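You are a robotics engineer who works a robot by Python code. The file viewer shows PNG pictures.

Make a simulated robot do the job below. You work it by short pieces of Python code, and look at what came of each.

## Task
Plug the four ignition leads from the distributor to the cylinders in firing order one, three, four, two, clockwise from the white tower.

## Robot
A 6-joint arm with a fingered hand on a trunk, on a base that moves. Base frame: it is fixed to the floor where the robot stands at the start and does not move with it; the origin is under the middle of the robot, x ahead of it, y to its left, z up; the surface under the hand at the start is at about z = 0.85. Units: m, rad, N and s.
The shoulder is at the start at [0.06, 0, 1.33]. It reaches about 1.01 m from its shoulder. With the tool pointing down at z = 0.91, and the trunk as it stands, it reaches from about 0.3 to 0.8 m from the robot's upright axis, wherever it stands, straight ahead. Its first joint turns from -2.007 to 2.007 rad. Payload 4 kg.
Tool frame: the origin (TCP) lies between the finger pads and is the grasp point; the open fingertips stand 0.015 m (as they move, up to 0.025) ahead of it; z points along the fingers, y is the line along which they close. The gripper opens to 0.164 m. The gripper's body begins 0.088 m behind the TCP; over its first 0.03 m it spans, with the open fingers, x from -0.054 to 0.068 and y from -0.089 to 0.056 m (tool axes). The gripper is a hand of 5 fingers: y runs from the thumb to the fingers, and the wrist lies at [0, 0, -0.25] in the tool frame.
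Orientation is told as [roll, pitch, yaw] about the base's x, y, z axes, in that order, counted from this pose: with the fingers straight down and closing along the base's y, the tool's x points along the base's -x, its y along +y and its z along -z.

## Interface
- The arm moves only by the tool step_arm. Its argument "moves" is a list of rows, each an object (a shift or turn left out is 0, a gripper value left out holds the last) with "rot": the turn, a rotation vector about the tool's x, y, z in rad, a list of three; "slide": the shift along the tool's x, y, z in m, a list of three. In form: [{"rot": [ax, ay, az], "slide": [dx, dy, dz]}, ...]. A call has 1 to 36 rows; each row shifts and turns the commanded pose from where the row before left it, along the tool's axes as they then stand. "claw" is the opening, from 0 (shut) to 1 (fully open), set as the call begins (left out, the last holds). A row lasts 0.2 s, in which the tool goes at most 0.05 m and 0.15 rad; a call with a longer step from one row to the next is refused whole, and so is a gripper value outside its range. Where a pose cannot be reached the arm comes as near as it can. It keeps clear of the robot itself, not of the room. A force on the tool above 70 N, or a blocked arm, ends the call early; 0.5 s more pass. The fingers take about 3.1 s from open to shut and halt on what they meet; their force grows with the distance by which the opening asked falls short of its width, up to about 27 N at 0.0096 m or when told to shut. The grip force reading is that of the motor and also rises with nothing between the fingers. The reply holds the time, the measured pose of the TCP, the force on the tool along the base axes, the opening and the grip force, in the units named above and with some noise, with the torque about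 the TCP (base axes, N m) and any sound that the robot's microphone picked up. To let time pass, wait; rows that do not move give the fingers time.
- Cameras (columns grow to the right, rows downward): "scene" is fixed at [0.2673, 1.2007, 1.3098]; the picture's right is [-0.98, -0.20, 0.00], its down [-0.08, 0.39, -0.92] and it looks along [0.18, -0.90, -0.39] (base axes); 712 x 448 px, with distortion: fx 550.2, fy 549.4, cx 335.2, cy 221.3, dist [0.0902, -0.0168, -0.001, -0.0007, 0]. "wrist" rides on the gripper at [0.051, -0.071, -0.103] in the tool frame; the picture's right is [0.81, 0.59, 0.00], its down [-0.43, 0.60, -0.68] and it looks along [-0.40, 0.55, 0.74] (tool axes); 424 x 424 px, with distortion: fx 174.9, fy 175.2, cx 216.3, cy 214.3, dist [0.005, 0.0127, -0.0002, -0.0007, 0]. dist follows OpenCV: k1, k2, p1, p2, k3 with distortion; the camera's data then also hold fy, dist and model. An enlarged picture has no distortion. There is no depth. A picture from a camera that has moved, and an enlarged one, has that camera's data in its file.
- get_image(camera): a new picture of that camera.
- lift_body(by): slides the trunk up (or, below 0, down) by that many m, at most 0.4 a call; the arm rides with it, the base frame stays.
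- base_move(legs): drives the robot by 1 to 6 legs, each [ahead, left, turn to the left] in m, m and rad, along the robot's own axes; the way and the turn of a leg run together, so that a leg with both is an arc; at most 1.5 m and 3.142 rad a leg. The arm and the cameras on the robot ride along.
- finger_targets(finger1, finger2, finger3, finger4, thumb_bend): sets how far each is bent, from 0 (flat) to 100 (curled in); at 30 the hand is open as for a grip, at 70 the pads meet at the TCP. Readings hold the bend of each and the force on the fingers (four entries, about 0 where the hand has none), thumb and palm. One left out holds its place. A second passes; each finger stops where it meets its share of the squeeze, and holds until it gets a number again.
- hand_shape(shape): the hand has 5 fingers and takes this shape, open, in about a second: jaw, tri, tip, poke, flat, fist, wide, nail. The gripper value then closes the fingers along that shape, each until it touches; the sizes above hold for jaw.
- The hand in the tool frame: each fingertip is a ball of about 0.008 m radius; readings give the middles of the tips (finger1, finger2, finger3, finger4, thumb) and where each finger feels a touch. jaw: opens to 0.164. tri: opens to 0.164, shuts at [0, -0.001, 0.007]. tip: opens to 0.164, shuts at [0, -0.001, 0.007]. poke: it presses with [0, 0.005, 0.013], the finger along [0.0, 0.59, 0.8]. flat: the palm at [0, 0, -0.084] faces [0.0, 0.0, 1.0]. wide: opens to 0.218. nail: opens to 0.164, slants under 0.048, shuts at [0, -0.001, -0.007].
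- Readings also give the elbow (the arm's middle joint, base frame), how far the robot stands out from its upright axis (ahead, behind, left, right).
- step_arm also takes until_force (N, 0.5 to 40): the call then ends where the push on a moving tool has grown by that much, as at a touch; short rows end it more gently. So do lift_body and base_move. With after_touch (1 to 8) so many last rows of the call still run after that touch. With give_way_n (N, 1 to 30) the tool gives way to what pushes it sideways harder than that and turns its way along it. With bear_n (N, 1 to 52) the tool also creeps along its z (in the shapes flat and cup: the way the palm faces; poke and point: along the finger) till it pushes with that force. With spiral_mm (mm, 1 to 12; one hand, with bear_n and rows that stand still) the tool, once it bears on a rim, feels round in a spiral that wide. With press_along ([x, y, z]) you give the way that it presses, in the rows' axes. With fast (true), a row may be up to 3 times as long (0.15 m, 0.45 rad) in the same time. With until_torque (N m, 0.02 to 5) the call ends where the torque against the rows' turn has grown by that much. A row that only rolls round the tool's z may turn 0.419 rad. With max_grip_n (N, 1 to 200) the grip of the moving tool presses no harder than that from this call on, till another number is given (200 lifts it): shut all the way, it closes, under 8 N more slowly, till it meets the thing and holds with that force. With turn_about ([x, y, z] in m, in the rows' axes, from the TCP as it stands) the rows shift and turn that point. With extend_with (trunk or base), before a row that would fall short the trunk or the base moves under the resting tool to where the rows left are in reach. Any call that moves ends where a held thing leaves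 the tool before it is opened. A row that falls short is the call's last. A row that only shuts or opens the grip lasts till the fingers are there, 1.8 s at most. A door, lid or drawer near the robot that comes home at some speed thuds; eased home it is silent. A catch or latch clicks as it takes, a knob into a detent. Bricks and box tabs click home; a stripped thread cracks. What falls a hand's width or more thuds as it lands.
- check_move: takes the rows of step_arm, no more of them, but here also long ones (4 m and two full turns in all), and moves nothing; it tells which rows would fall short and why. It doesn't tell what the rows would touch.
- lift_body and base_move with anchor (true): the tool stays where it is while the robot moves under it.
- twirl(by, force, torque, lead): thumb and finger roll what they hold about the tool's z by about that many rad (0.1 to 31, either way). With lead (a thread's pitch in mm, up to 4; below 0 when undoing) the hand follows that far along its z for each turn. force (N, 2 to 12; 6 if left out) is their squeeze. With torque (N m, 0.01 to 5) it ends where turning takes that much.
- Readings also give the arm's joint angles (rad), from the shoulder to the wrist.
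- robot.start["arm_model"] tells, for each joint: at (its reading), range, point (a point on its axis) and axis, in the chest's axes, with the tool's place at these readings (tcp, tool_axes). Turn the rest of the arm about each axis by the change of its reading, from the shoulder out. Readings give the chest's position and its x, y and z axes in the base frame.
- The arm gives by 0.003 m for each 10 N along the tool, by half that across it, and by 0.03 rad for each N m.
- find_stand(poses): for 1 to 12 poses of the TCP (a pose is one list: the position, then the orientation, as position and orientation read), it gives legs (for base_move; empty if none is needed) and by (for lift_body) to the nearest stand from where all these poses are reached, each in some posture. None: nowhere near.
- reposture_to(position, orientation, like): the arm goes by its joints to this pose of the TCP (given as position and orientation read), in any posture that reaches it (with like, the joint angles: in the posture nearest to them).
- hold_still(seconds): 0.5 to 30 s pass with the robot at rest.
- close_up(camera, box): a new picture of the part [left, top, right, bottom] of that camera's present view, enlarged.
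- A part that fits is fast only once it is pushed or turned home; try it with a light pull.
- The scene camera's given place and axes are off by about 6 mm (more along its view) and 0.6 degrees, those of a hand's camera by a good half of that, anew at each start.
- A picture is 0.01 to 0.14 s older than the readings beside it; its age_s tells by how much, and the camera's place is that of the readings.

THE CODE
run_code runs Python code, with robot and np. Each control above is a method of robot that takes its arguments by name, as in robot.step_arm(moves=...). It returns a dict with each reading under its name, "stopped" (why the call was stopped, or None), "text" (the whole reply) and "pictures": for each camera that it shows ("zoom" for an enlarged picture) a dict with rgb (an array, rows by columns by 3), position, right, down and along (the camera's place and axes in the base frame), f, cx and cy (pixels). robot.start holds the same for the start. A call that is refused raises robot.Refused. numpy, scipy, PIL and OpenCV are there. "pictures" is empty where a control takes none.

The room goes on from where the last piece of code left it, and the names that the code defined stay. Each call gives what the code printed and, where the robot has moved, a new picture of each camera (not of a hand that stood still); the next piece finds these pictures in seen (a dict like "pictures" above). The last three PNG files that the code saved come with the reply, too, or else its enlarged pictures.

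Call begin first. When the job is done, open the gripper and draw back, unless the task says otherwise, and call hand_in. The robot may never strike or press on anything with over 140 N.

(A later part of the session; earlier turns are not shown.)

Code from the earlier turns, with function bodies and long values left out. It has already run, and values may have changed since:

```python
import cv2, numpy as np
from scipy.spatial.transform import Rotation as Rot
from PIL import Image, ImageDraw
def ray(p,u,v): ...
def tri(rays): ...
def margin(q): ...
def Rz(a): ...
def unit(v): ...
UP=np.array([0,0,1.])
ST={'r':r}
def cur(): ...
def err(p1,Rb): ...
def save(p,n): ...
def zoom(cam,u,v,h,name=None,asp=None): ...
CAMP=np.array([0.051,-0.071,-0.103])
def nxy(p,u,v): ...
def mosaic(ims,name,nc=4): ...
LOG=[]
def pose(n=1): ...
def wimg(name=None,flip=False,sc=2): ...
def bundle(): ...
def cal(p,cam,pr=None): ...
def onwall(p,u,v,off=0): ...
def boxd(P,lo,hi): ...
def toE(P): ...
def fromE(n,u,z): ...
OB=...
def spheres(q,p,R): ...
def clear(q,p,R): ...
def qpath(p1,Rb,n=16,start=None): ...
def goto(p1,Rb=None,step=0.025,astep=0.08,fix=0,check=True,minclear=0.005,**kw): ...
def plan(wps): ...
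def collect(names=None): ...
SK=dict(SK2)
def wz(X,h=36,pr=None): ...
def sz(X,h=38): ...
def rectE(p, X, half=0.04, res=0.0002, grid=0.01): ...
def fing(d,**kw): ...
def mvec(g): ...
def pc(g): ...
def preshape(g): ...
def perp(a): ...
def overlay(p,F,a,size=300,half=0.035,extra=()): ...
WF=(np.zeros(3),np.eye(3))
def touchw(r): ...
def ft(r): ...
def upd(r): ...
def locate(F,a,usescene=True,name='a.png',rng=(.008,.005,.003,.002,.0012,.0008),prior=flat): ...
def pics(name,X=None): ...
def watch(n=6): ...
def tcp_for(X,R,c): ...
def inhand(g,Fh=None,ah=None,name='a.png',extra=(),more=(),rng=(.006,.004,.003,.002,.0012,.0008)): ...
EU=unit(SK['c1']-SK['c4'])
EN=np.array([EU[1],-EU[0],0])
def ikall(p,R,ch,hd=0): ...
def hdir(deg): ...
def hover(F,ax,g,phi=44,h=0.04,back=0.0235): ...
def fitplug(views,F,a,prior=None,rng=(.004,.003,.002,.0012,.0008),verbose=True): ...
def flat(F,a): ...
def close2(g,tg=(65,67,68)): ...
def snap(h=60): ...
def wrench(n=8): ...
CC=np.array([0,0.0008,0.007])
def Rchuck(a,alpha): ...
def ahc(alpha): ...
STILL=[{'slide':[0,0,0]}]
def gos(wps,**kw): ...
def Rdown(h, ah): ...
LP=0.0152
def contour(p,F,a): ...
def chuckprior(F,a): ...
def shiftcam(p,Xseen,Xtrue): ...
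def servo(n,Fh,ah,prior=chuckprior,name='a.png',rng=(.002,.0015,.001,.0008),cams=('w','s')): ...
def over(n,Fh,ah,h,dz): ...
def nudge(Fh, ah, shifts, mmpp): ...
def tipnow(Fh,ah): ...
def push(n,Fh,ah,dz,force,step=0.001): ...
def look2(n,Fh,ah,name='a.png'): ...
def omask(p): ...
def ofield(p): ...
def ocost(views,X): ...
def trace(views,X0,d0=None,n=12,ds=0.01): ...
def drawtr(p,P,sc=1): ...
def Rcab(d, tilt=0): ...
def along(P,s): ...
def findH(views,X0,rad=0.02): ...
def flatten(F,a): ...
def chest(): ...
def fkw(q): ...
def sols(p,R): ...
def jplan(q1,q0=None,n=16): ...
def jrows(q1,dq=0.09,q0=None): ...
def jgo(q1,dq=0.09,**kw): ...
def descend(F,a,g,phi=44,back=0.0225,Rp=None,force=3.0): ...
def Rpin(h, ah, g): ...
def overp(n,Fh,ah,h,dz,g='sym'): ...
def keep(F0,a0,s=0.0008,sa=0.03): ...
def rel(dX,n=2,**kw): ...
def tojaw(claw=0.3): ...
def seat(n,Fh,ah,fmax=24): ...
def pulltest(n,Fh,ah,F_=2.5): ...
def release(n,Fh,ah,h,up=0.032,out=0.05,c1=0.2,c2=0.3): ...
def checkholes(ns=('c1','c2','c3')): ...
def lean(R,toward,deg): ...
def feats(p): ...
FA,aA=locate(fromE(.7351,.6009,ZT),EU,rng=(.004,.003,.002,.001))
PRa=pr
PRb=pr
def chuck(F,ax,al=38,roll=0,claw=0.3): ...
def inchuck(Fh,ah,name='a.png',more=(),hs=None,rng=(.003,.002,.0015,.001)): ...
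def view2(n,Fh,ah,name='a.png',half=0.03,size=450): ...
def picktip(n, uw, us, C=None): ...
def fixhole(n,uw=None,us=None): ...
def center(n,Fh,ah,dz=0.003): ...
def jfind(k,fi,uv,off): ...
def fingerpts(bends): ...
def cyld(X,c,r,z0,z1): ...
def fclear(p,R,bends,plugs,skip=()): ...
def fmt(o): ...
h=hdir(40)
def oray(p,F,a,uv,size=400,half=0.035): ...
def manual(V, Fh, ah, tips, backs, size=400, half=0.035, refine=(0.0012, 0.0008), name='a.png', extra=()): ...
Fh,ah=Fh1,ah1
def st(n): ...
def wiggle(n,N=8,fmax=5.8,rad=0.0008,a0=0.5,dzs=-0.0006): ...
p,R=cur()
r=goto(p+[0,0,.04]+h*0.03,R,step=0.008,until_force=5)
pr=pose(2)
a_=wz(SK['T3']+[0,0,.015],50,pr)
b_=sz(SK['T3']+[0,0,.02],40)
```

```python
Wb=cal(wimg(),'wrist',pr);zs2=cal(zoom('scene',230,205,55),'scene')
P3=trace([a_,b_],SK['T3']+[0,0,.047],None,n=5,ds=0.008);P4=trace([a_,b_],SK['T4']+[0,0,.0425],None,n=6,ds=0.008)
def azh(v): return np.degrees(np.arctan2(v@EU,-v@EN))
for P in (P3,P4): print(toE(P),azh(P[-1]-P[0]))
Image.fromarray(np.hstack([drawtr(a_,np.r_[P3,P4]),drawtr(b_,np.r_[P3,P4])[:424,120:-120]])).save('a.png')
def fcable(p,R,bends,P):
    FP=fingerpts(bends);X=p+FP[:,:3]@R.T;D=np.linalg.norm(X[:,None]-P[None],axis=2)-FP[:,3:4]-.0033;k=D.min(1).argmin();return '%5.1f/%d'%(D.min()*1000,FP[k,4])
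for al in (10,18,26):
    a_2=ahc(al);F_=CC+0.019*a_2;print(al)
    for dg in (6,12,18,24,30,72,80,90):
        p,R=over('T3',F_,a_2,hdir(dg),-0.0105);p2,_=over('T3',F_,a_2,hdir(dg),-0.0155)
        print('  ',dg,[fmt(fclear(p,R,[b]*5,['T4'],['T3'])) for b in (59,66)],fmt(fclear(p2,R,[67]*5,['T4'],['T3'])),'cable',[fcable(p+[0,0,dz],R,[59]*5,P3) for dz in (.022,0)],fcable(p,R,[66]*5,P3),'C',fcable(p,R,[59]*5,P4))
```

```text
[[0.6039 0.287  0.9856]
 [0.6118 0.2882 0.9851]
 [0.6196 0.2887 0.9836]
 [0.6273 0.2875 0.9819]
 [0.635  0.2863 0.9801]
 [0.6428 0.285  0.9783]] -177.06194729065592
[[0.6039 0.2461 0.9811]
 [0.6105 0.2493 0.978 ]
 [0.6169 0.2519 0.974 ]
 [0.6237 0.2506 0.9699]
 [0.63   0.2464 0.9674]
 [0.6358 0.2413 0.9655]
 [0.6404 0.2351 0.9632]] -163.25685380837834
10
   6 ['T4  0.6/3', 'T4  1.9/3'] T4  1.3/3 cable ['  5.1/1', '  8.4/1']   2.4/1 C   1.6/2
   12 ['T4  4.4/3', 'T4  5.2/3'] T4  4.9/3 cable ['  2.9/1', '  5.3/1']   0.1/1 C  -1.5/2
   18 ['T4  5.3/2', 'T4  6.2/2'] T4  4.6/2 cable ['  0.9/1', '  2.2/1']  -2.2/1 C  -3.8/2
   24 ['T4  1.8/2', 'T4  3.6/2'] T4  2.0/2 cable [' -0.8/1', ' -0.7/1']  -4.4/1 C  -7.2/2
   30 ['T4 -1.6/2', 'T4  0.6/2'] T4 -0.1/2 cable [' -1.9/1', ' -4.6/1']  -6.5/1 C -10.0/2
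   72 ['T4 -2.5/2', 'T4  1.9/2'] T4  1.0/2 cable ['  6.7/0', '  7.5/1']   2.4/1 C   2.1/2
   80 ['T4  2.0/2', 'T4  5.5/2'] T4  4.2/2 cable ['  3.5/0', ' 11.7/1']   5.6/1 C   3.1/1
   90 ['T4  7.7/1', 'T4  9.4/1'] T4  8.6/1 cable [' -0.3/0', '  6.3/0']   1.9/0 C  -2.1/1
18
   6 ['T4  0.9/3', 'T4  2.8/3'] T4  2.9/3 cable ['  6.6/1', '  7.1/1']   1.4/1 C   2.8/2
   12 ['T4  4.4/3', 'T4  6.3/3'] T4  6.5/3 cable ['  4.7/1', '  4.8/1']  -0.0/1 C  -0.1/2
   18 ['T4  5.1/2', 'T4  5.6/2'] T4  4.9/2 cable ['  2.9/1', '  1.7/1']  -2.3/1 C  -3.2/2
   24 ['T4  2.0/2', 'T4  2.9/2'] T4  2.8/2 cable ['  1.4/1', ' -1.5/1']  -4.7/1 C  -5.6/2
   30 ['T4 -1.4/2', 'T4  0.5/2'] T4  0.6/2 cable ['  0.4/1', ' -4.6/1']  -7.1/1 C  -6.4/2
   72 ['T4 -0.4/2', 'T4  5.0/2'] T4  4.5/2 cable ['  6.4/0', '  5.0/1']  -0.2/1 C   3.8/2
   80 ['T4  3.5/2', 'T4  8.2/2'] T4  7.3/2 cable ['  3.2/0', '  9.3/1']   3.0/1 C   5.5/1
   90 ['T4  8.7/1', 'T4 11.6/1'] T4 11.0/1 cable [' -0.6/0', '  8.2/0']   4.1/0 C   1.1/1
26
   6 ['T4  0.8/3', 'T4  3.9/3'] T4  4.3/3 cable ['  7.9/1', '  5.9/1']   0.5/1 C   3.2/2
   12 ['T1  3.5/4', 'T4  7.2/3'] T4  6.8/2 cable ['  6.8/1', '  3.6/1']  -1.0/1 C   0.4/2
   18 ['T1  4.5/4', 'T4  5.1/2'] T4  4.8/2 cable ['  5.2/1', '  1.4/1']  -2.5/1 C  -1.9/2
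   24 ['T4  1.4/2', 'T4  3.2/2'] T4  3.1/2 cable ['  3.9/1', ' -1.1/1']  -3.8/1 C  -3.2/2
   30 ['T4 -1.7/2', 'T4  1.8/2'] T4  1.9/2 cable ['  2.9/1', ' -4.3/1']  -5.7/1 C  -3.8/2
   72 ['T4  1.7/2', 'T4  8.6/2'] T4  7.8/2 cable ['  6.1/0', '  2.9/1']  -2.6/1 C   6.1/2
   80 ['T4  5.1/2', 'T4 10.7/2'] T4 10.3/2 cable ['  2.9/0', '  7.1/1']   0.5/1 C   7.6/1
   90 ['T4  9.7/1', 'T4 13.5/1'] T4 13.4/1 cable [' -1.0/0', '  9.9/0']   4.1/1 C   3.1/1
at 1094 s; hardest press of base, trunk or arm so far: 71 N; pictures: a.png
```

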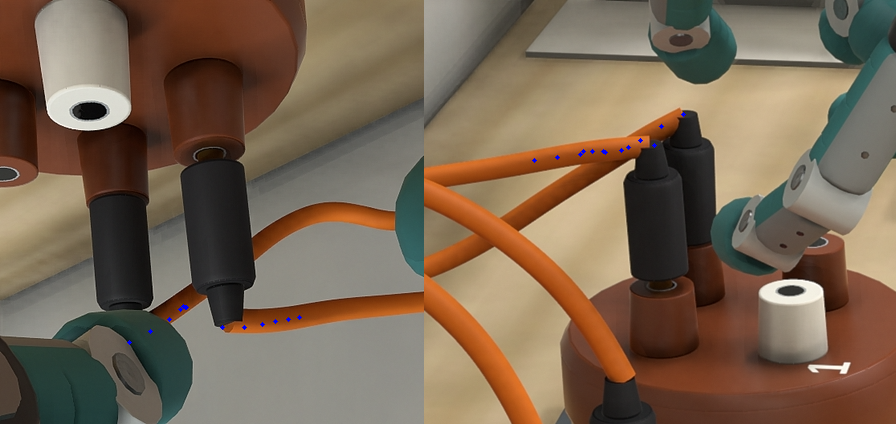

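```python
p,R=cur();r=goto(p+[0,0,.05],R,step=0.012)
tojaw(0.27)
h=hdir(13);ah=ahc(18);Fh=CC+0.019*ah
pC,RC=over('T3',Fh,ah,h,-0.0105)
print(ST['r']['joint angles'])
for dz in (0.08,0.0):
    for q in sols(pC+[0,0,dz],RC): print(dz,q,margin(q),clear(q,pC+[0,0,dz],RC))
```

```text
jaw F 0.0 bend [59.0, 59.0, 59.0, 60.0, 59.0] ff [0.1, 0.0, 0.1, 0.0, 0.0, 0.1] tips [[28.2, -8.7, 5.5], [17.5, 23.4, 5.9], [-18.1, 24.1, 6.5], [-28.3, -8.8, 5.6], [1.0, -29.6, 6.3]]
[0.031, 0.834, 0.0, 2.232, 0.6, -0.796, -0.564]
0.08 [ 0.2903  0.8938  0.      1.7808  0.3149  0.1658 -0.4721] 0.784844493628051 (0.023, 'arm-panel')
0.08 [ 0.2903  0.8938  0.      1.7808 -2.8267 -0.1658  2.6695] 0.035603562878707695 (0.023, 'arm-panel')
0.0 [ 0.2904  1.0901  0.      1.6738  0.6423  0.0855 -0.8019] 0.8918243142175506 (0.043, 'arm-panel')
0.0 [ 0.2904  1.0901  0.      1.6738 -2.4993 -0.0855  2.3397] 0.3630015471274679 (0.044, 'arm-panel')
at 1106 s; hardest press of base, trunk or arm so far: 71 N; pictures: scene, wrist
```

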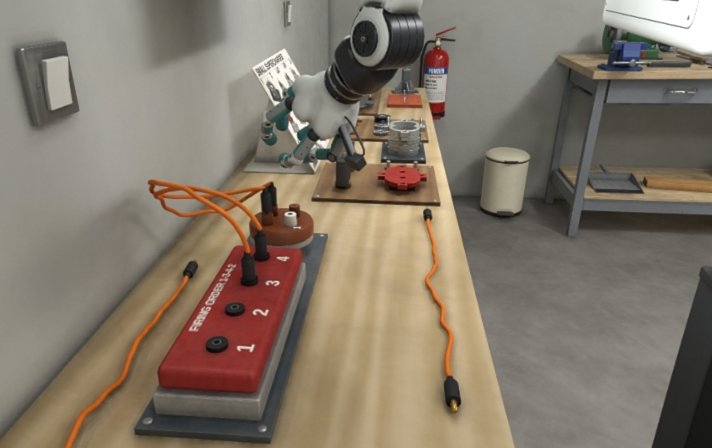

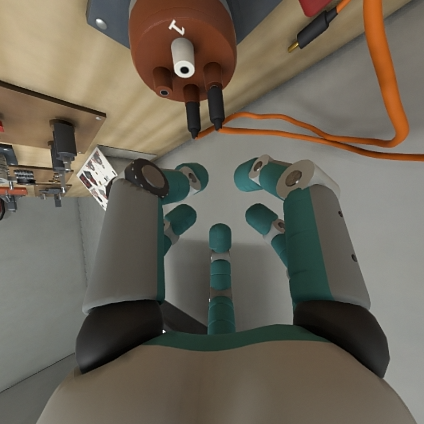

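```python
ch,hd=chest();sv=ST['r']
for zc_ in (1.44,1.36,1.30,1.25):
    ST['r']={**sv,'chest position':[ch[0],ch[1],zc_]}
    for al in (18,26):
        a_2=ahc(al);pC2,RC2=over('T3',CC+0.019*a_2,a_2,h,-0.0105)
        for dz in (0.07,0.0):
            q=sols(pC2+[0,0,dz],RC2)[0];print(zc_,al,dz,q,round(margin(q),2),clear(q,pC2+[0,0,dz],RC2))
ST['r']=sv
```

```text
1.44 18 0.07 [ 0.2904  0.9214  0.      1.7682  0.345   0.1517 -0.5027] 0.8 (0.023, 'arm-panel')
1.44 18 0.0 [ 0.2904  1.0939  0.      1.6714  0.6518  0.0845 -0.8114] 0.89 (0.043, 'arm-panel')
1.44 26 0.07 [ 0.3019  0.9101  0.      1.8653  2.3698  0.112  -2.536 ] 0.47 (0.053, 'arm-panel')
1.44 26 0.0 [ 0.3021  1.0902  0.      1.762   2.6782  0.1754 -2.8477] 0.15 (0.075, 'arm-panel')
1.36 18 0.07 [ 0.2902  0.7359  0.      1.837   0.1967  0.2645 -0.3512] 0.73 (0.023, 'arm-panel')
1.36 18 0.0 [ 0.2903  0.8974  0.      1.7792  0.3186  0.164  -0.4759] 0.79 (0.043, 'arm-panel')
1.36 26 0.07 [ 0.3017  0.7128  0.      1.9425  1.1006  0.0874 -1.262 ] 0.62 (0.053, 'arm-panel')
1.36 26 0.0 [ 0.3021  0.8848  0.      1.8777  2.2817  0.1031 -2.4477] 0.55 (0.076, 'arm-panel')
1.3 18 0.07 [ 0.2901  0.6082  0.      1.8594  0.1423  0.3682 -0.294 ] 0.71 (0.023, 'arm-panel')
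1.3 18 0.0 [ 0.2902  0.7583  0.      1.8308  0.2092  0.2486 -0.3641] 0.73 (0.043, 'arm-panel')
1.3 26 0.07 [ 0.3016  0.5747  0.      1.9711  0.4833  0.1682 -0.6404] 0.59 (0.053, 'arm-panel')
1.3 26 0.0 [ 0.3017  0.7368  0.      1.9353  1.2849  0.0812 -1.4469] 0.63 (0.076, 'arm-panel')
1.25 18 0.07 [ 0.29    0.5117  0.      1.859   0.1142  0.4644 -0.2632] 0.71 (0.023, 'arm-panel')
1.25 18 0.0 [ 0.2902  0.6495  0.      1.8547  0.1573  0.3321 -0.31  ] 0.71 (0.043, 'arm-panel')
1.25 26 0.07 [ 0.3016  0.4689  0.      1.9755  0.3047  0.2623 -0.4578] 0.59 (0.053, 'arm-panel')
1.25 26 0.0 [ 0.3017  0.6195  0.      1.9644  0.6134  0.1356 -0.772 ] 0.6 (0.076, 'arm-panel')
at 1106 s; hardest press of base, trunk or arm so far: 71 N; pictures: none, as the robot has not moved
```

```python
p,R=cur();r=goto(p-EN*0.03+[0,0,.01],R)
r=upd(robot.lift_body(by=-0.145,anchor=True));print(r['chest position'],toE(r['position']),r['joint angles'])
ah=ahc(19);Fh=CC+0.019*ah
pC,RC=over('T3',Fh,ah,h,-0.0105)
q1=sols(pC+[0,0,.075]+h*0.02,RC)[0];jplan(q1)
```

```text
[-0.0582, 0.5073, 1.2931] [[0.5186 0.3341 1.0915]] [0.04, 0.305, 0.0, 2.461, 0.838, -0.565, -0.878]
jplan [ 0.2968  0.5408  0.      1.9434  0.1707  0.3359 -0.3278] margin 0.62 (0.045, 'arm-panel') tcp lo [0.5176 0.2922 1.0436] hi [0.5899 0.3425 1.0933]
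at 1110 s; hardest press of base, trunk or arm so far: 71 N; pictures: scene, wrist
```

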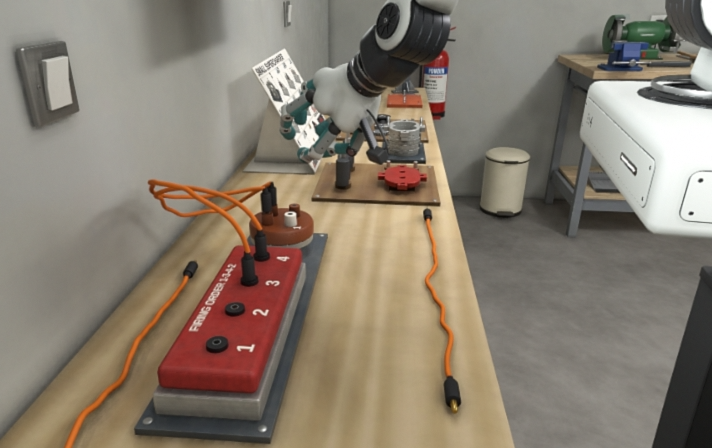

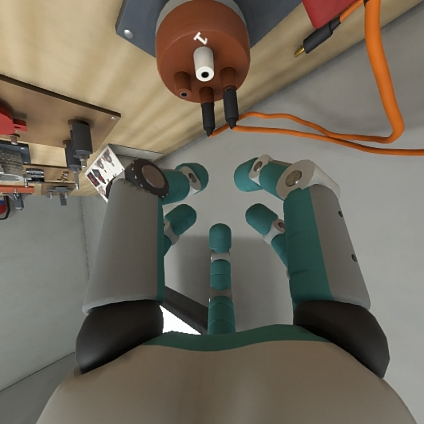

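```python
r=jgo(q1,dq=0.07,until_force=10)
r=goto(pC+[0,0,.045],RC,step=0.008,fix=1,until_force=6)
r=goto(pC+[0,0,.002],RC,step=0.004,until_force=3,check=False);r=upd(robot.hold_still(seconds=0.5));ft(r);print(r['mean force'],err(pC,RC))
look2('T3',Fh,ah)
```

```text
jplan [ 0.2968  0.5408  0.      1.9434  0.1707  0.3359 -0.3278] margin 0.62 (0.045, 'arm-panel') tcp lo [0.5176 0.2922 1.0436] hi [0.5899 0.3425 1.0933]
q err [ 0.0032  0.0002  0.      0.0006  0.0163 -0.0029 -0.0142]
jaw F 0.0 bend [59.0, 59.0, 59.0, 60.0, 59.0] ff [0.0, 0.0, 0.0, 0.0, 0.0, 0.0] tips [[28.2, -8.7, 5.5], [17.6, 24.1, 6.4], [-18.1, 24.1, 6.5], [-28.3, -8.8, 5.6], [1.0, -29.6, 6.3]]
[-0.06, 0.26, -0.4] (array([-0.0008, -0.0015,  0.002 ]), array([0.0012, 0.0015, 0.0079]))
at 1122 s; hardest press of base, trunk or arm so far: 71 N; pictures: scene, wrist, a.png
```

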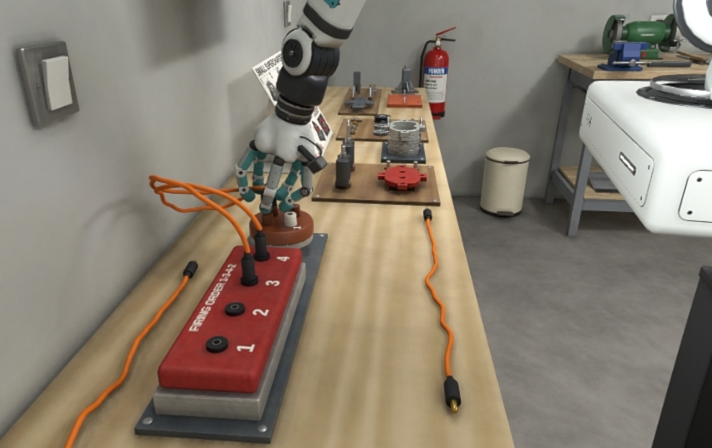

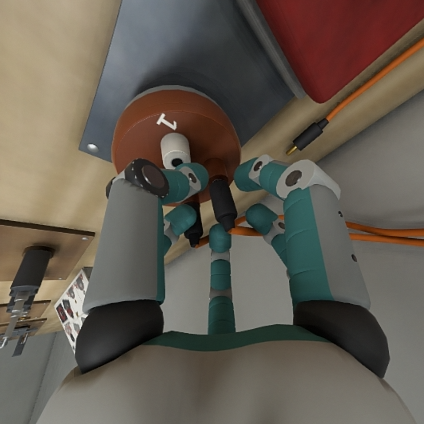

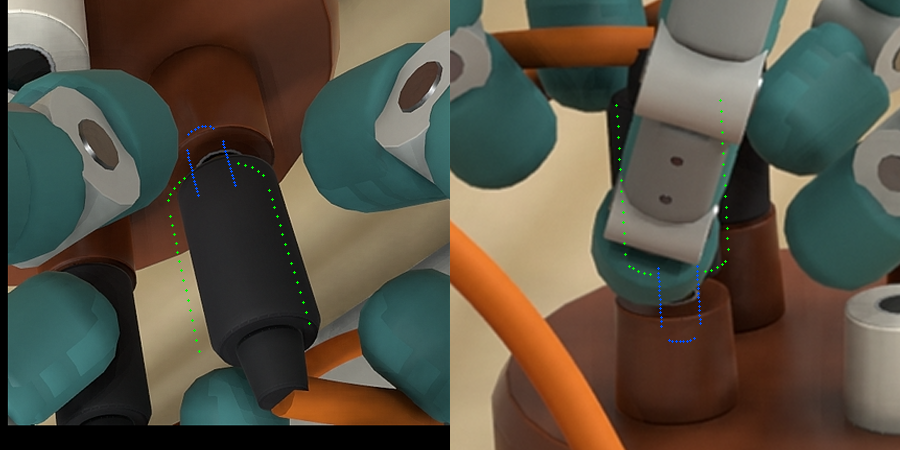

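```python
def centre2(pT,tol=0.0007,N=4):
    for k in range(N):
        p,R=pose(2);e=p-pT;print('e',(e*1000).round(1))
        if np.hypot(*e[:2])<tol and abs(e[2])<0.0015: break
        rel(-e*0.8,2)
centre2(pC+[0.0003,0.0003,0])
r=upd(robot.step_arm(moves=STILL*6,claw=0.18,max_grip_n=10));ft(r)
r=upd(robot.step_arm(moves=STILL*10,claw=0.0));ft(r);e,f=st('T3')
r=upd(robot.step_arm(moves=STILL*6,claw=0.0,max_grip_n=22));r=upd(robot.hold_still(seconds=1));ft(r);e,f=st('T3')
look2('T3',Fh,ah)
```

```text
e [-1.  -1.8  2.1]
e [-0.1 -0.6  0.5]
jaw F 0.0 bend [63.0, 63.0, 63.0, 62.0, 63.0] ff [0.1, 0.0, 0.0, 0.0, 0.0, 0.0] tips [[21.7, -7.1, 7.0], [13.9, 19.0, 7.6], [-14.1, 18.5, 7.1], [-21.7, -7.2, 7.3], [0.1, -23.2, 6.8]]
jaw F 6.8 bend [67.0, 66.0, 67.0, 66.0, 68.0] ff [7.3, 7.2, 6.9, 9.1, 8.6, 0.0] tips [[13.9, -3.7, 6.5], [8.0, 11.8, 8.4], [-9.5, 12.4, 7.0], [-13.9, -4.2, 7.6], [-0.3, -14.5, 6.8]]
[-0.3 -0.5 -9.9] [-1.9, -0.36, 0.12] [7.3, 7.3, 6.9, 9.2, 8.6, 0.0] [67.0, 66.0, 67.0, 66.0, 68.0]
jaw F 15.4 bend [67.0, 67.0, 67.0, 67.0, 67.0] ff [14.7, 14.6, 13.8, 16.0, 15.8, 0.1] tips [[13.1, -2.5, 6.6], [8.9, 11.1, 6.6], [-8.9, 11.6, 6.9], [-12.7, -4.1, 7.6], [-0.7, -12.8, 5.6]]
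[ -0.3  -0.5 -10.3] [-1.68, -0.19, -0.11] [14.8, 14.6, 13.8, 16.0, 15.9, 0.0] [67.0, 67.0, 67.0, 67.0, 67.0]
at 1134 s; hardest press of base, trunk or arm so far: 71 N; pictures: scene, wrist, a.png
```

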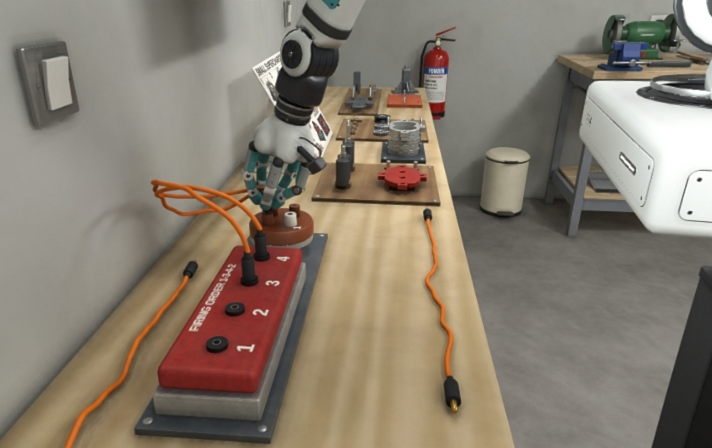

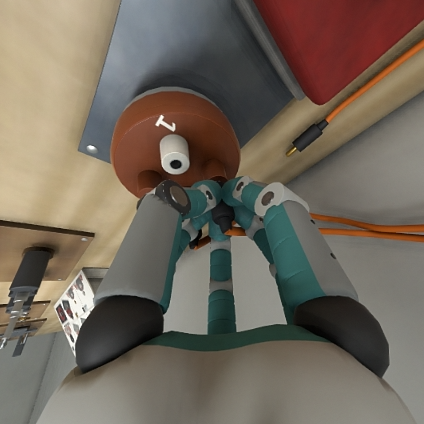

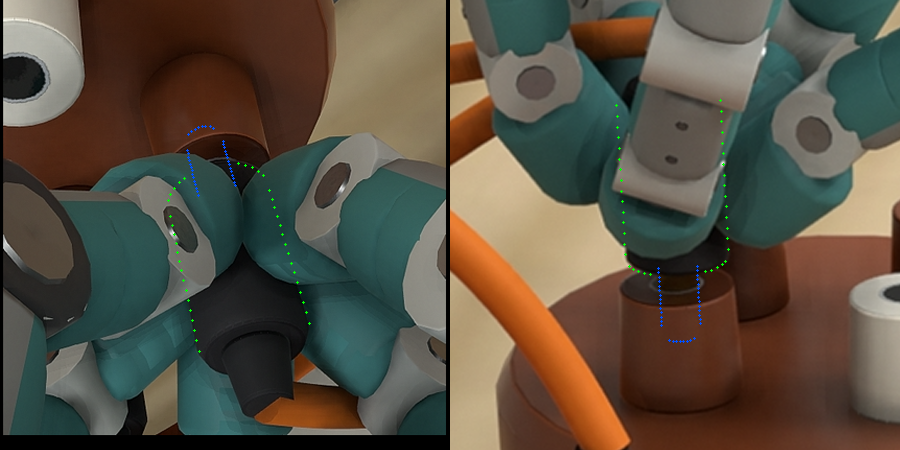

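```python
ok=seat('T3',Fh,ah,fmax=25)
look2('T3',Fh,ah)
```

```text
tip-hole mm [-0.9  0.6 -9.2] F [-2.72, -2.52, 3.38] ff [20.6, 21.1, 20.3, 23.3, 23.8, 0.0]
tip-hole mm [-0.9  0.3 -9.4] F [-3.64, -0.7, 6.57] ff [21.2, 21.5, 20.6, 23.1, 24.5, 0.1]
tip-hole mm [-1.1  0.2 -9.6] F [-2.56, -0.15, 8.51] ff [21.4, 21.9, 20.8, 23.1, 23.9, 0.0]
tip-hole mm [ -0.6  -0.6 -12.7] F [-3.22, 0.52, 11.94] ff [21.8, 22.4, 21.3, 23.3, 24.4, 0.0]
tip-hole mm [ -0.8   0.1 -13.8] F [-2.32, 0.25, 9.92] ff [21.8, 22.5, 21.4, 23.4, 24.2, 0.0]
>> heard: snap
tip-hole mm [ -0.5  -0.3 -15.3] F [-1.45, 0.64, 10.75] ff [21.8, 22.9, 21.5, 23.1, 23.6, 0.0]
tip-hole mm [ -0.3  -0.3 -15.6] F [-2.79, 0.69, 14.73] ff [22.0, 23.2, 21.7, 23.6, 24.8, 0.0]
tip-hole mm [ -0.3  -0.2 -15.7] F [-3.09, 1.29, 16.72] ff [22.4, 23.6, 22.1, 23.7, 25.3, 0.1]
snapped True
at 1145 s; hardest press of base, trunk or arm so far: 71 N; pictures: scene, wrist, a.png
```

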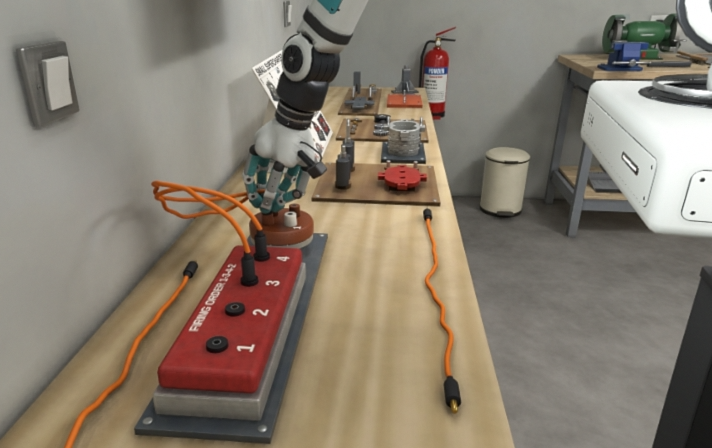

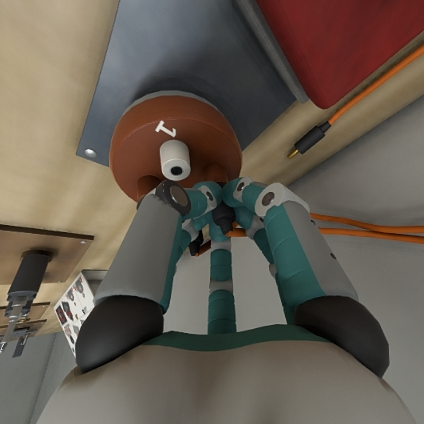

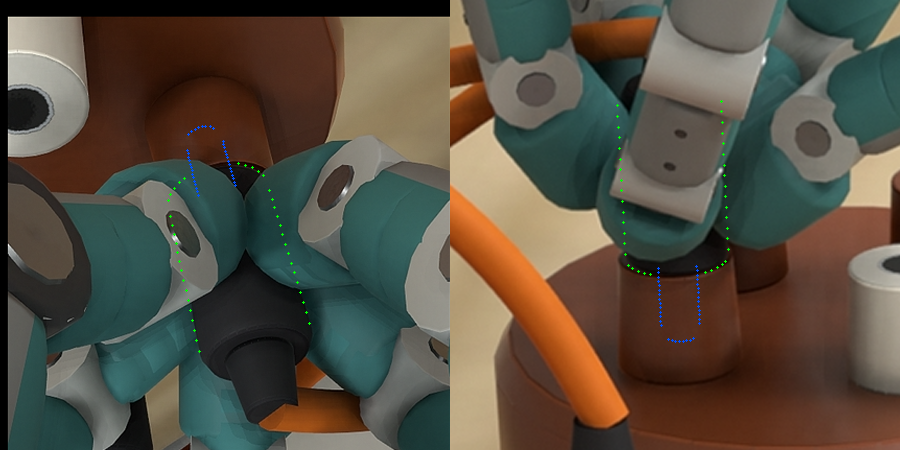

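```python
pulltest('T3',Fh,ah)
release('T3',Fh,ah,h,up=0.045,out=0.06,c1=0.2,c2=0.27)
p,R=cur();r=goto(p+[0,0,.06]+h*0.05+EU*0.04,R,step=0.012,until_force=8)
b_=sz(SK['T3']+[0,0,.02],45);save(b_,'a.png')
```

```text
pull [-0.45, -0.97, -2.97] tip [ -1.5   0.8 -14. ]
[0.0, 0.1, 0.0, 0.0, 0.0, 0.0]
[0.1, 0.0, 0.2] [0.0, 0.0, 0.1, 0.0, 0.1, 0.0]
at 1170 s; hardest press of base, trunk or arm so far: 71 N; pictures: scene, wrist, a.png
```

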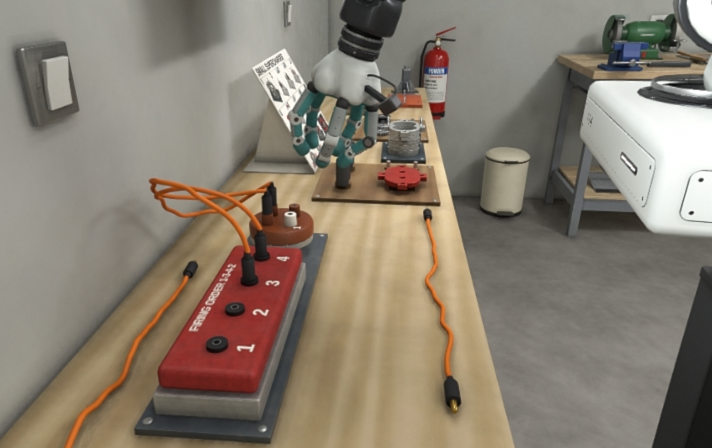

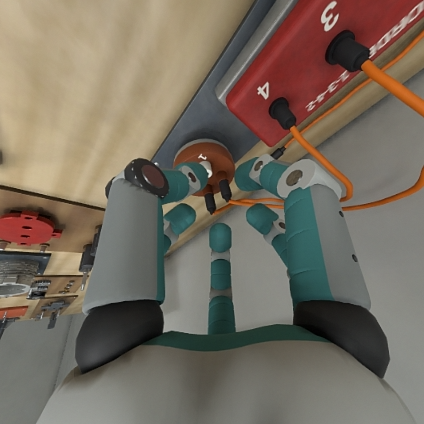

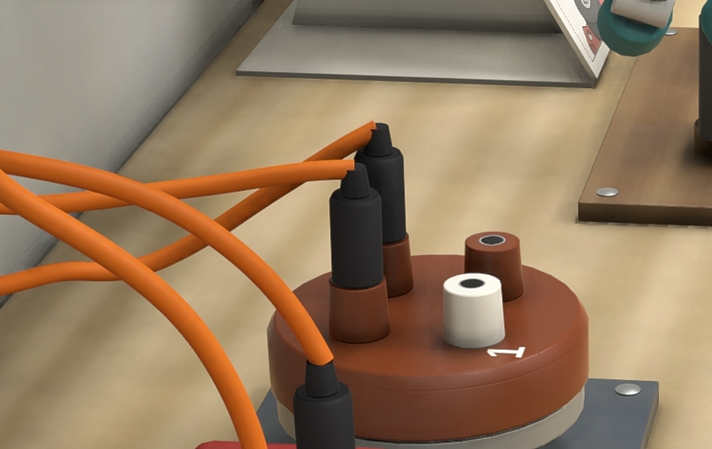

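```python
p,R=cur();r=goto(p+[0,0,.07],R,step=0.02)
def baseE(dN,dU,**kw):
    A=np.array(ST['r']['chest axes']);d=EN*dN+EU*dU
    r=upd(robot.base_move(legs=[[float(d@A[0]),float(d@A[1]),0.0]],**kw));print('chest',toE(r['chest position']),r['stopped']);return r
r=baseE(0,0.19)
print(FA,aA,toE(FA),aA@EN,aA@EU,aA[2])
for roll in (0,-20,20):
    Rg=Rot.from_rotvec(aA*np.radians(roll)).as_matrix()@Rchuck(aA,38);pg=FA-0.0195*aA-Rg@CC
    print(roll,'z',toE(Rg[:,2]),[ (q.round(2),clear(q,pg,Rg)) for q in sols(pg,Rg)])
print(ST['r']['joint angles'])
```

```text
STOPPED: stopped in leg 1: the robot was blocked (the scanner: something stands in the base's way);
>> stops so far: 2
chest [[-0.0099  0.6155  1.2927]] stopped in leg 1: the robot was blocked (the scanner: something stands in the base's way); the commanded pose is now the measured one
[0.6672 0.6719 0.8574] [-0.1113  0.993  -0.0387] [[0.7284 0.605  0.8574]] -0.015758539938679823 0.9991268235180274 -0.038672719185122474
0 z [[-0.012   0.7635 -0.6457]] []
-20 z [[ 0.1985  0.7683 -0.6086]] [(array([0.23, 1.51, 0.  , 0.85, 1.03, 1.17, 0.42]), (0.004, 'palm-engine')), (array([ 0.23,  1.51,  0.  ,  0.85, -2.11, -1.17, -2.72]), (0.004, 'palm-engine'))]
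20 z [[-0.2226  0.7616 -0.6086]] []
[0.241, 0.091, 0.0, 2.262, 0.094, 0.461, -0.204]
at 1177 s; hardest press of base, trunk or arm so far: 71 N; pictures: scene, wrist
```

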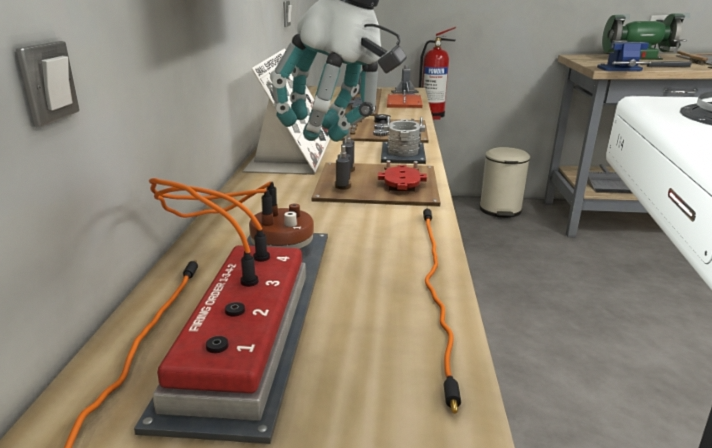

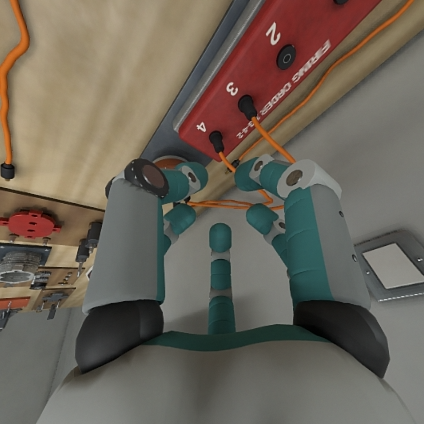

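```python
print(ST['r']['text'][:1500])
print(toE(PRa[0]),toE(PRa[1][:,2]),toE(PRb[0]),toE(PRb[1][:,2]))
FA=EN*.69+EU*.885+UP*.755;aA=unit(EU*.68-UP*.73)
for roll in (0,-15,15):
  for al in (38,):
    Rg=Rot.from_rotvec(aA*np.radians(roll)).as_matrix()@Rchuck(aA,al);pg=FA-0.0195*aA-Rg@CC
    print(roll,'z',toE(Rg[:,2]),[ (q.round(2),clear(q,pg,Rg)) for q in sols(pg,Rg)])
```

```text
clock: 1176.6
position: [0.4463, 0.5077, 1.1468]
orientation: [0.331, 0.0, -1.691]
ft_force: [0.4, 0.7, 0.0]
torque: [0.02, 0.01, 0.0]
gripper_width: 0.0446
grasp_force: 0.1
shape: jaw
bend: [59.0, 59.0, 59.0, 59.0, 59.0]
finger forces: [0.0, 0.1, 0.0, 0.1, 0.0, 0.0]
fingertips: [[0.0287, -0.0098, 0.0054], [0.0181, 0.0237, 0.0064], [-0.018, 0.0235, 0.0069], [-0.0277, -0.0086, 0.0061], [-0.0002, -0.0296, 0.0075]]
joint angles: [0.241, 0.091, 0.0, 2.262, 0.094, 0.461, -0.204]
elbow: [0.0571, 0.5939, 1.6411]
trunk travel left (down, up): [-0.822, 0.168]
robot x, y, heading: [-0.0681, 0.6089, -0.009]
stands out: [0.569, 0.327, 0.308, 0.308]
chest position: [-0.0687, 0.6117, 1.2927]
chest axes: [[1.0, -0.0069, -0.0009], [0.0069, 1.0, -0.0006], [0.0009, 0.0006, 1.0]]
hardest press of base, trunk or arm so far: 71 N
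stops so far: 2
stopped in leg 1: the robot was blocked (the scanner: something stands in the base's way); the commanded pose is now the measured one
[[0.589  0.8891 0.9253]] [[ 0.1248  0.057  -0.9905]] [[0.6014 0.8705 0.901 ]] [[ 0.1204  0.1281 -0.9844]]
0 z [[-0.      0.0866 -0.9962]] [(array([-0.46,  1.56,  0.  ,  0.72,  0.11,  0.84,  1.86]), (0.019, 'palm-table')), (array([-0.46,  1.56,  0.  ,  0.72, -3.03, -0.84, -1.28]), (0.019, 'palm-table'))]
-15 z [[ 0.1593  0.102  -0.9819]] [(array([-0.48,  1.43,  0.  ,  1.01,  0.07,  0.52,  1.69]), (0.016, 'palm-table')), (array([-0.48,  1.43,  0.  ,  1.01, -3.07, -0.52, -1.45]), (0.016, 'palm-table'))]
15 z [[-0.1593  0.102  -0.9819]] []
at 1177 s; hardest press of base, trunk or arm so far: 71 N; pictures: none, as the robot has not moved
```

```python
Rg=Rot.from_rotvec(aA*np.radians(-12)).as_matrix()@Rchuck(aA,38)
pv=EN*.60+EU*.86+UP*1.06
q1=sols(pv,Rg)[0];r=jgo(q1,dq=0.08,until_force=12)
pv1=EN*.60+EU*.88+UP*.90
r=goto(pv1,Rg,step=0.015);PRa=pose(3);zAa=wz(FA,60,PRa)
pv2=EN*.685+EU*.89+UP*.885
r=goto(pv2,Rg,step=0.015);PRb=pose(3);zAb=wz(FA,60,PRb)
Image.fromarray(np.hstack([zAa['rgb'],zAb['rgb']])).save('a.png')
```

```text
jplan [-0.5146  0.6462  0.      1.6688  0.0598  0.672   1.7791] margin 0.74 (0.138, 'cam-wall') tcp lo [0.4905 0.4616 1.06  ] hi [0.6087 0.86   1.1475]
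q err [ 0.0046 -0.0042  0.      0.0082  0.0062 -0.012  -0.0111]
at 1202 s; hardest press of base, trunk or arm so far: 71 N; pictures: scene, wrist, a.png
```

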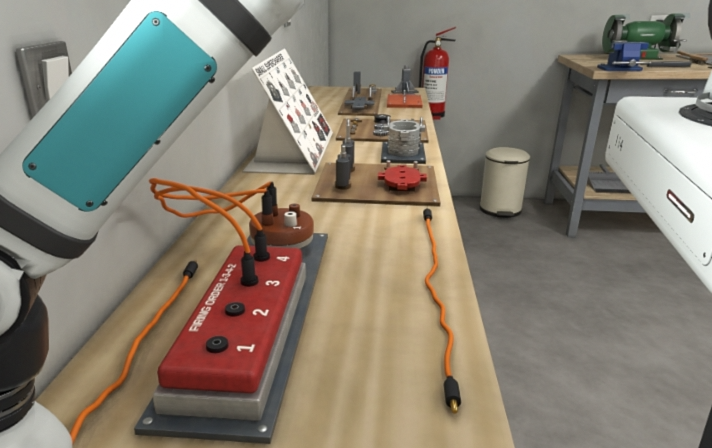

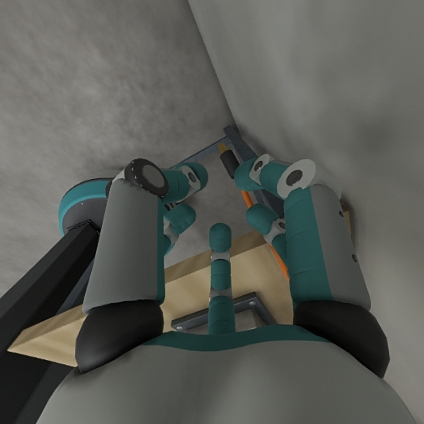

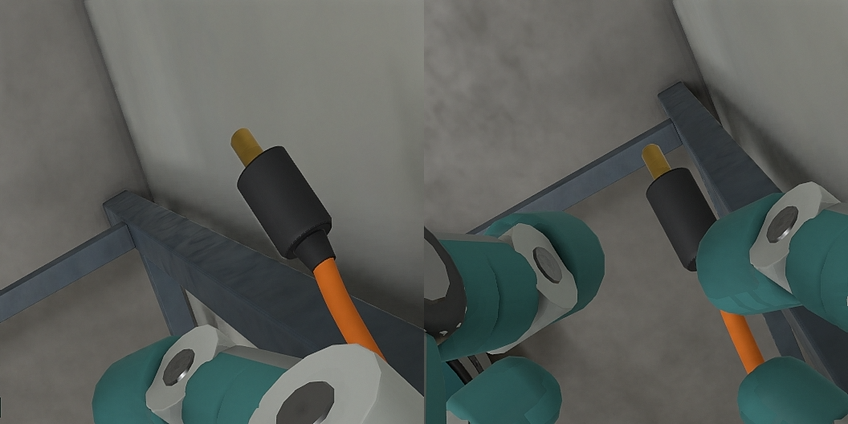

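```python
def twoview(za,zb,ta,tb,ba,bb):
    rt=[ray(za,*ta),ray(zb,*tb)];rb=[ray(za,*ba),ray(zb,*bb)]
    X,e=tri(rt);a1=unit(np.cross(*[np.cross(t[1],b[1]) for t,b in zip(rt,rb)]));a1*=-np.sign(a1[2]);print('tip',toE(X),'miss',np.array(e)*1000,'axis',toE(a1))
    F,a=fitplug([(za,WF),(zb,WF)],X-(LP-0.002)*a1,a1,rng=(.003,.002,.0012,.0008));print(toE(F),toE(a))
    mosaic([overlay(v,F,a,400) for v in (za,zb)],'a.png',2);return F,a
FA,aA=twoview(zAa,zAb,(241,138),(227,152),(322,261),(296,283))
for roll in (0,-10,-20):
    Rg=Rot.from_rotvec(aA*np.radians(roll)).as_matrix()@Rchuck(aA,38);pg=FA-0.0195*aA-Rg@CC
    print(roll,'z',toE(Rg[:,2]),[ (q.round(2),clear(q,pg,Rg)) for q in sols(pg,Rg)][:1],'cam',toE(pg+Rg@CAMP))
```

```text
tip [[0.705  0.9032 0.7585]] miss [0.1519 0.1519] axis [[-0.044   0.7135 -0.6992]]
fit [(30, 14), (27, 8)] med 0.12 mm
[[0.7051 0.8935 0.7685]] [[-0.0882  0.7666 -0.636 ]]
0 z [[-0.0247  0.2151 -0.9763]] [(array([-0.41,  1.6 ,  0.  ,  0.63,  0.28,  0.9 ,  1.6 ]), (0.01, 'cam-wall'))] cam [[0.7522 0.9303 0.9038]]
-10 z [[ 0.0808  0.2332 -0.9691]] [(array([-0.42,  1.48,  0.  ,  0.87,  0.32,  0.66,  1.4 ]), (0.015, 'palm-table'))] cam [[0.7295 0.9322 0.9092]]
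-20 z [[ 0.1817  0.2626 -0.9476]] [(array([-0.42,  1.41,  0.  ,  1.04,  0.44,  0.47,  1.15]), (0.011, 'palm-table'))] cam [[0.7062 0.9314 0.9115]]
at 1202 s; hardest press of base, trunk or arm so far: 71 N; pictures: a.png
```

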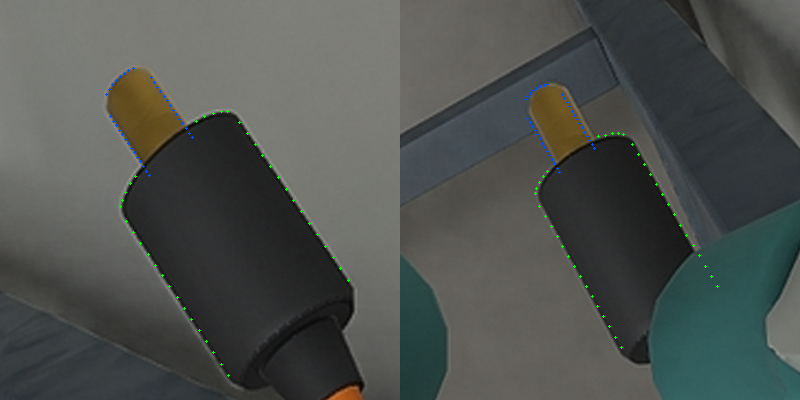

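```python
def ftable(p,R,bends):
    FP=fingerpts(bends);X=toE(p+FP[:,:3]@R.T);return round(min(boxd(x,*OB['table'])-r for x,r in zip(X,FP[:,3]))*1000,1)
for al in (34,38,42):
  for roll in (-6,-12):
    Rg=Rot.from_rotvec(aA*np.radians(roll)).as_matrix()@Rchuck(aA,al);pg=FA-0.0195*aA-Rg@CC
    print(al,roll,[ftable(pg-Rg[:,2]*d,Rg,[58]*5) for d in (0.1,0.06,0.03,0)],[ (q.round(2),clear(q,pg,Rg)) for q in sols(pg,Rg)][:1])
```

```text
34 -6 [np.float64(17.0), np.float64(-4.3), np.float64(-10.1), np.float64(-2.0)] [(array([-0.39,  1.53,  0.  ,  0.79,  0.4 ,  0.76,  1.38]), (0.009, 'palm-table'))]
34 -12 [np.float64(14.0), np.float64(-7.8), np.float64(-11.5), np.float64(-4.2)] [(array([-0.4 ,  1.48,  0.  ,  0.9 ,  0.46,  0.65,  1.24]), (0.008, 'palm-table'))]
38 -6 [np.float64(23.7), np.float64(2.7), np.float64(-5.5), np.float64(1.2)] [(array([-0.42,  1.52,  0.  ,  0.79,  0.3 ,  0.75,  1.49]), (0.017, 'palm-table'))]
38 -12 [np.float64(20.3), np.float64(-1.1), np.float64(-8.1), np.float64(-0.9)] [(array([-0.42,  1.46,  0.  ,  0.91,  0.34,  0.62,  1.36]), (0.015, 'palm-table'))]
42 -6 [np.float64(30.4), np.float64(9.0), np.float64(-0.8), np.float64(3.9)] [(array([-0.44,  1.52,  0.  ,  0.78,  0.19,  0.75,  1.59]), (0.024, 'palm-table'))]
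42 -12 [np.float64(26.8), np.float64(5.6), np.float64(-3.4), np.float64(1.7)] [(array([-0.45,  1.46,  0.  ,  0.91,  0.21,  0.61,  1.49]), (0.021, 'palm-table'))]
at 1202 s; hardest press of base, trunk or arm so far: 71 N; pictures: none, as the robot has not moved
```

```python
def chuck2(F,ax,al=42,roll=-6,claw=0.28,off=0.012,grip=17):
    Rg=Rot.from_rotvec(ax*np.radians(roll)).as_matrix()@Rchuck(ax,al);pg=F-0.0195*ax-Rg@CC;o=unit([ax[0],ax[1],0])
    W=[pg+[0,0,.09]+o*off,pg+[0,0,.034]+o*off]
    print([ftable(p_,Rg,[58]*5) for p_ in (W[0],W[1],(W[1]+pg)/2,pg)])
    r=upd(robot.step_arm(moves=STILL*5,claw=claw,max_grip_n=200))
    gos([(w,Rg) for w in W],step=0.012,until_force=6);goto(W[1],Rg,fix=1)
    r=goto(pg,Rg,step=0.004,until_force=4);centre2(pg,0.001,3);pr=pose(2);print(err(pg,Rg),ST['r']['finger forces'])
    z_=wz(F,40,pr);save({'rgb':overlay(z_,F,ax,400)},'a.png');return pg,Rg
pg,Rg=chuck2(FA,aA)
```

```text
[np.float64(42.0), np.float64(16.2), np.float64(9.9), np.float64(3.9)]
[0.6166 0.9535 0.8779] [-0.4616  1.2937  0.      0.9713  0.184   0.781   1.6179] {'margin': 0.63, 'err': 0.0, 'jump': 0.03, 'wmin': 0.64, 'clear': (0.027, 'cam-wall')}
[0.6166 0.9535 0.8219] [-0.4616  1.4326  0.      0.8535  0.188   0.7603  1.6123] {'margin': 0.63, 'err': 0.0, 'jump': 0.01, 'wmin': 0.76, 'clear': (0.027, 'cam-wall')}
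e [ 0.2 -1.2  1.5]
e [1.7 0.7 0.4]
e [ 1.  -0.6  0.1]
(array([-0.0015, -0.0005, -0.0004]), array([-0.0001, -0.0024,  0.0025])) [0.0, 0.0, 0.0, 0.0, 0.0, 0.0]
at 1219 s; hardest press of base, trunk or arm so far: 71 N; pictures: scene, wrist, a.png
```

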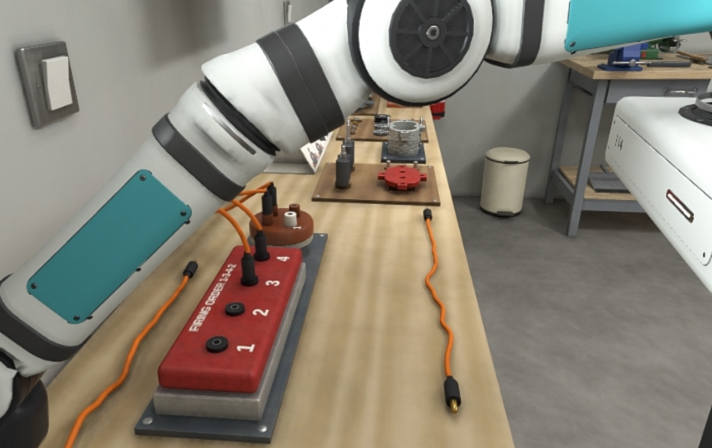

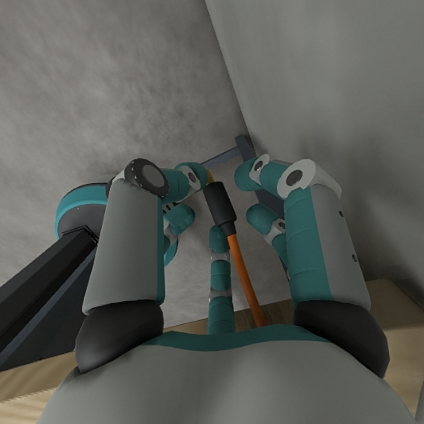

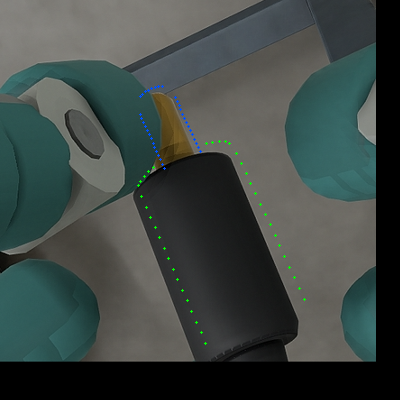

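```python
r=upd(robot.step_arm(moves=STILL*6,claw=0.17))
r=upd(robot.step_arm(moves=STILL*10,claw=0.0,max_grip_n=17));r=upd(robot.hold_still(seconds=1.5));ft(r);print(r['mean force'])
pr=pose(2);save({'rgb':overlay(wz(FA-0.01*aA,45,pr),FA,aA,400)},'a.png')
```

```text
jaw F 17.0 bend [67.0, 67.0, 68.0, 68.0, 66.0] ff [13.8, 15.5, 14.9, 14.4, 15.9, 0.0] tips [[14.5, -4.9, 6.4], [9.6, 10.8, 6.4], [-8.1, 9.6, 6.1], [-13.6, -4.5, 6.2], [0.4, -15.2, 5.8]]
[0.01, -0.12, -0.18]
at 1226 s; hardest press of base, trunk or arm so far: 71 N; pictures: scene, wrist, a.png
```

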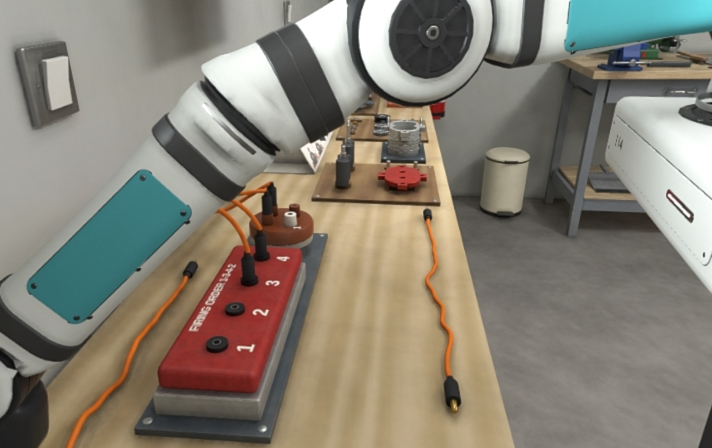

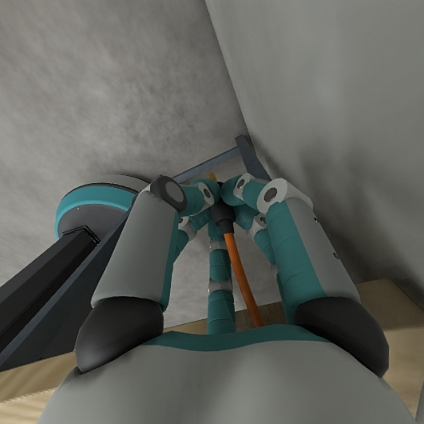

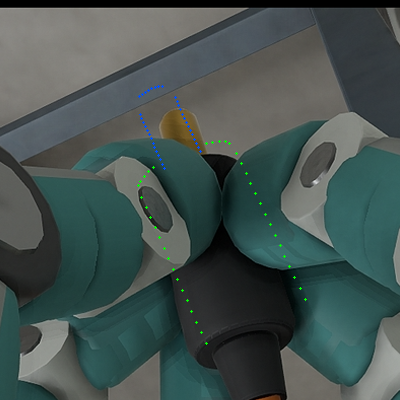

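```python
p,R=cur()
r=goto(p+[0,0,.05]+EU*0.012,R,step=0.006,until_force=6,check=False)
R1=Rdown(EU,np.array([0,0,1.]));R1=lean(R1,-EN,5)
print(toE(R1[:,2]),toE(R[:,2]))
p1=EN*.665+EU*.88+UP*.95
r=goto(p1,R,step=0.012,until_force=6);print(r['ft_force'])
p1=EN*.665+EU*.86+UP*1.10
r=goto(p1,R,step=0.015,until_force=6);print(r['ft_force']);ft(r)
```

```text
[[ 0.0872 -0.     -0.9962]] [[ 0.0546  0.1569 -0.9861]]
[0.0, -0.6, 0.6]
STOPPED: stopped in row 7: the arm was blocked (hand on something outside); the commanded pose is n
>> the wrist leant on something, up to 73 N
>> stops so far: 3
[0.4, -0.1, -1.4]
jaw F 16.6 bend [67.0, 68.0, 68.0, 68.0, 66.0] ff [14.0, 15.8, 14.6, 15.0, 15.1, 0.0] tips [[13.7, -4.3, 6.3], [9.6, 10.8, 6.4], [-8.9, 10.5, 5.6], [-12.6, -4.0, 6.3], [0.4, -15.2, 5.8]]
at 1238 s; hardest press of base, trunk or arm so far: 71 N; pictures: scene, wrist
```

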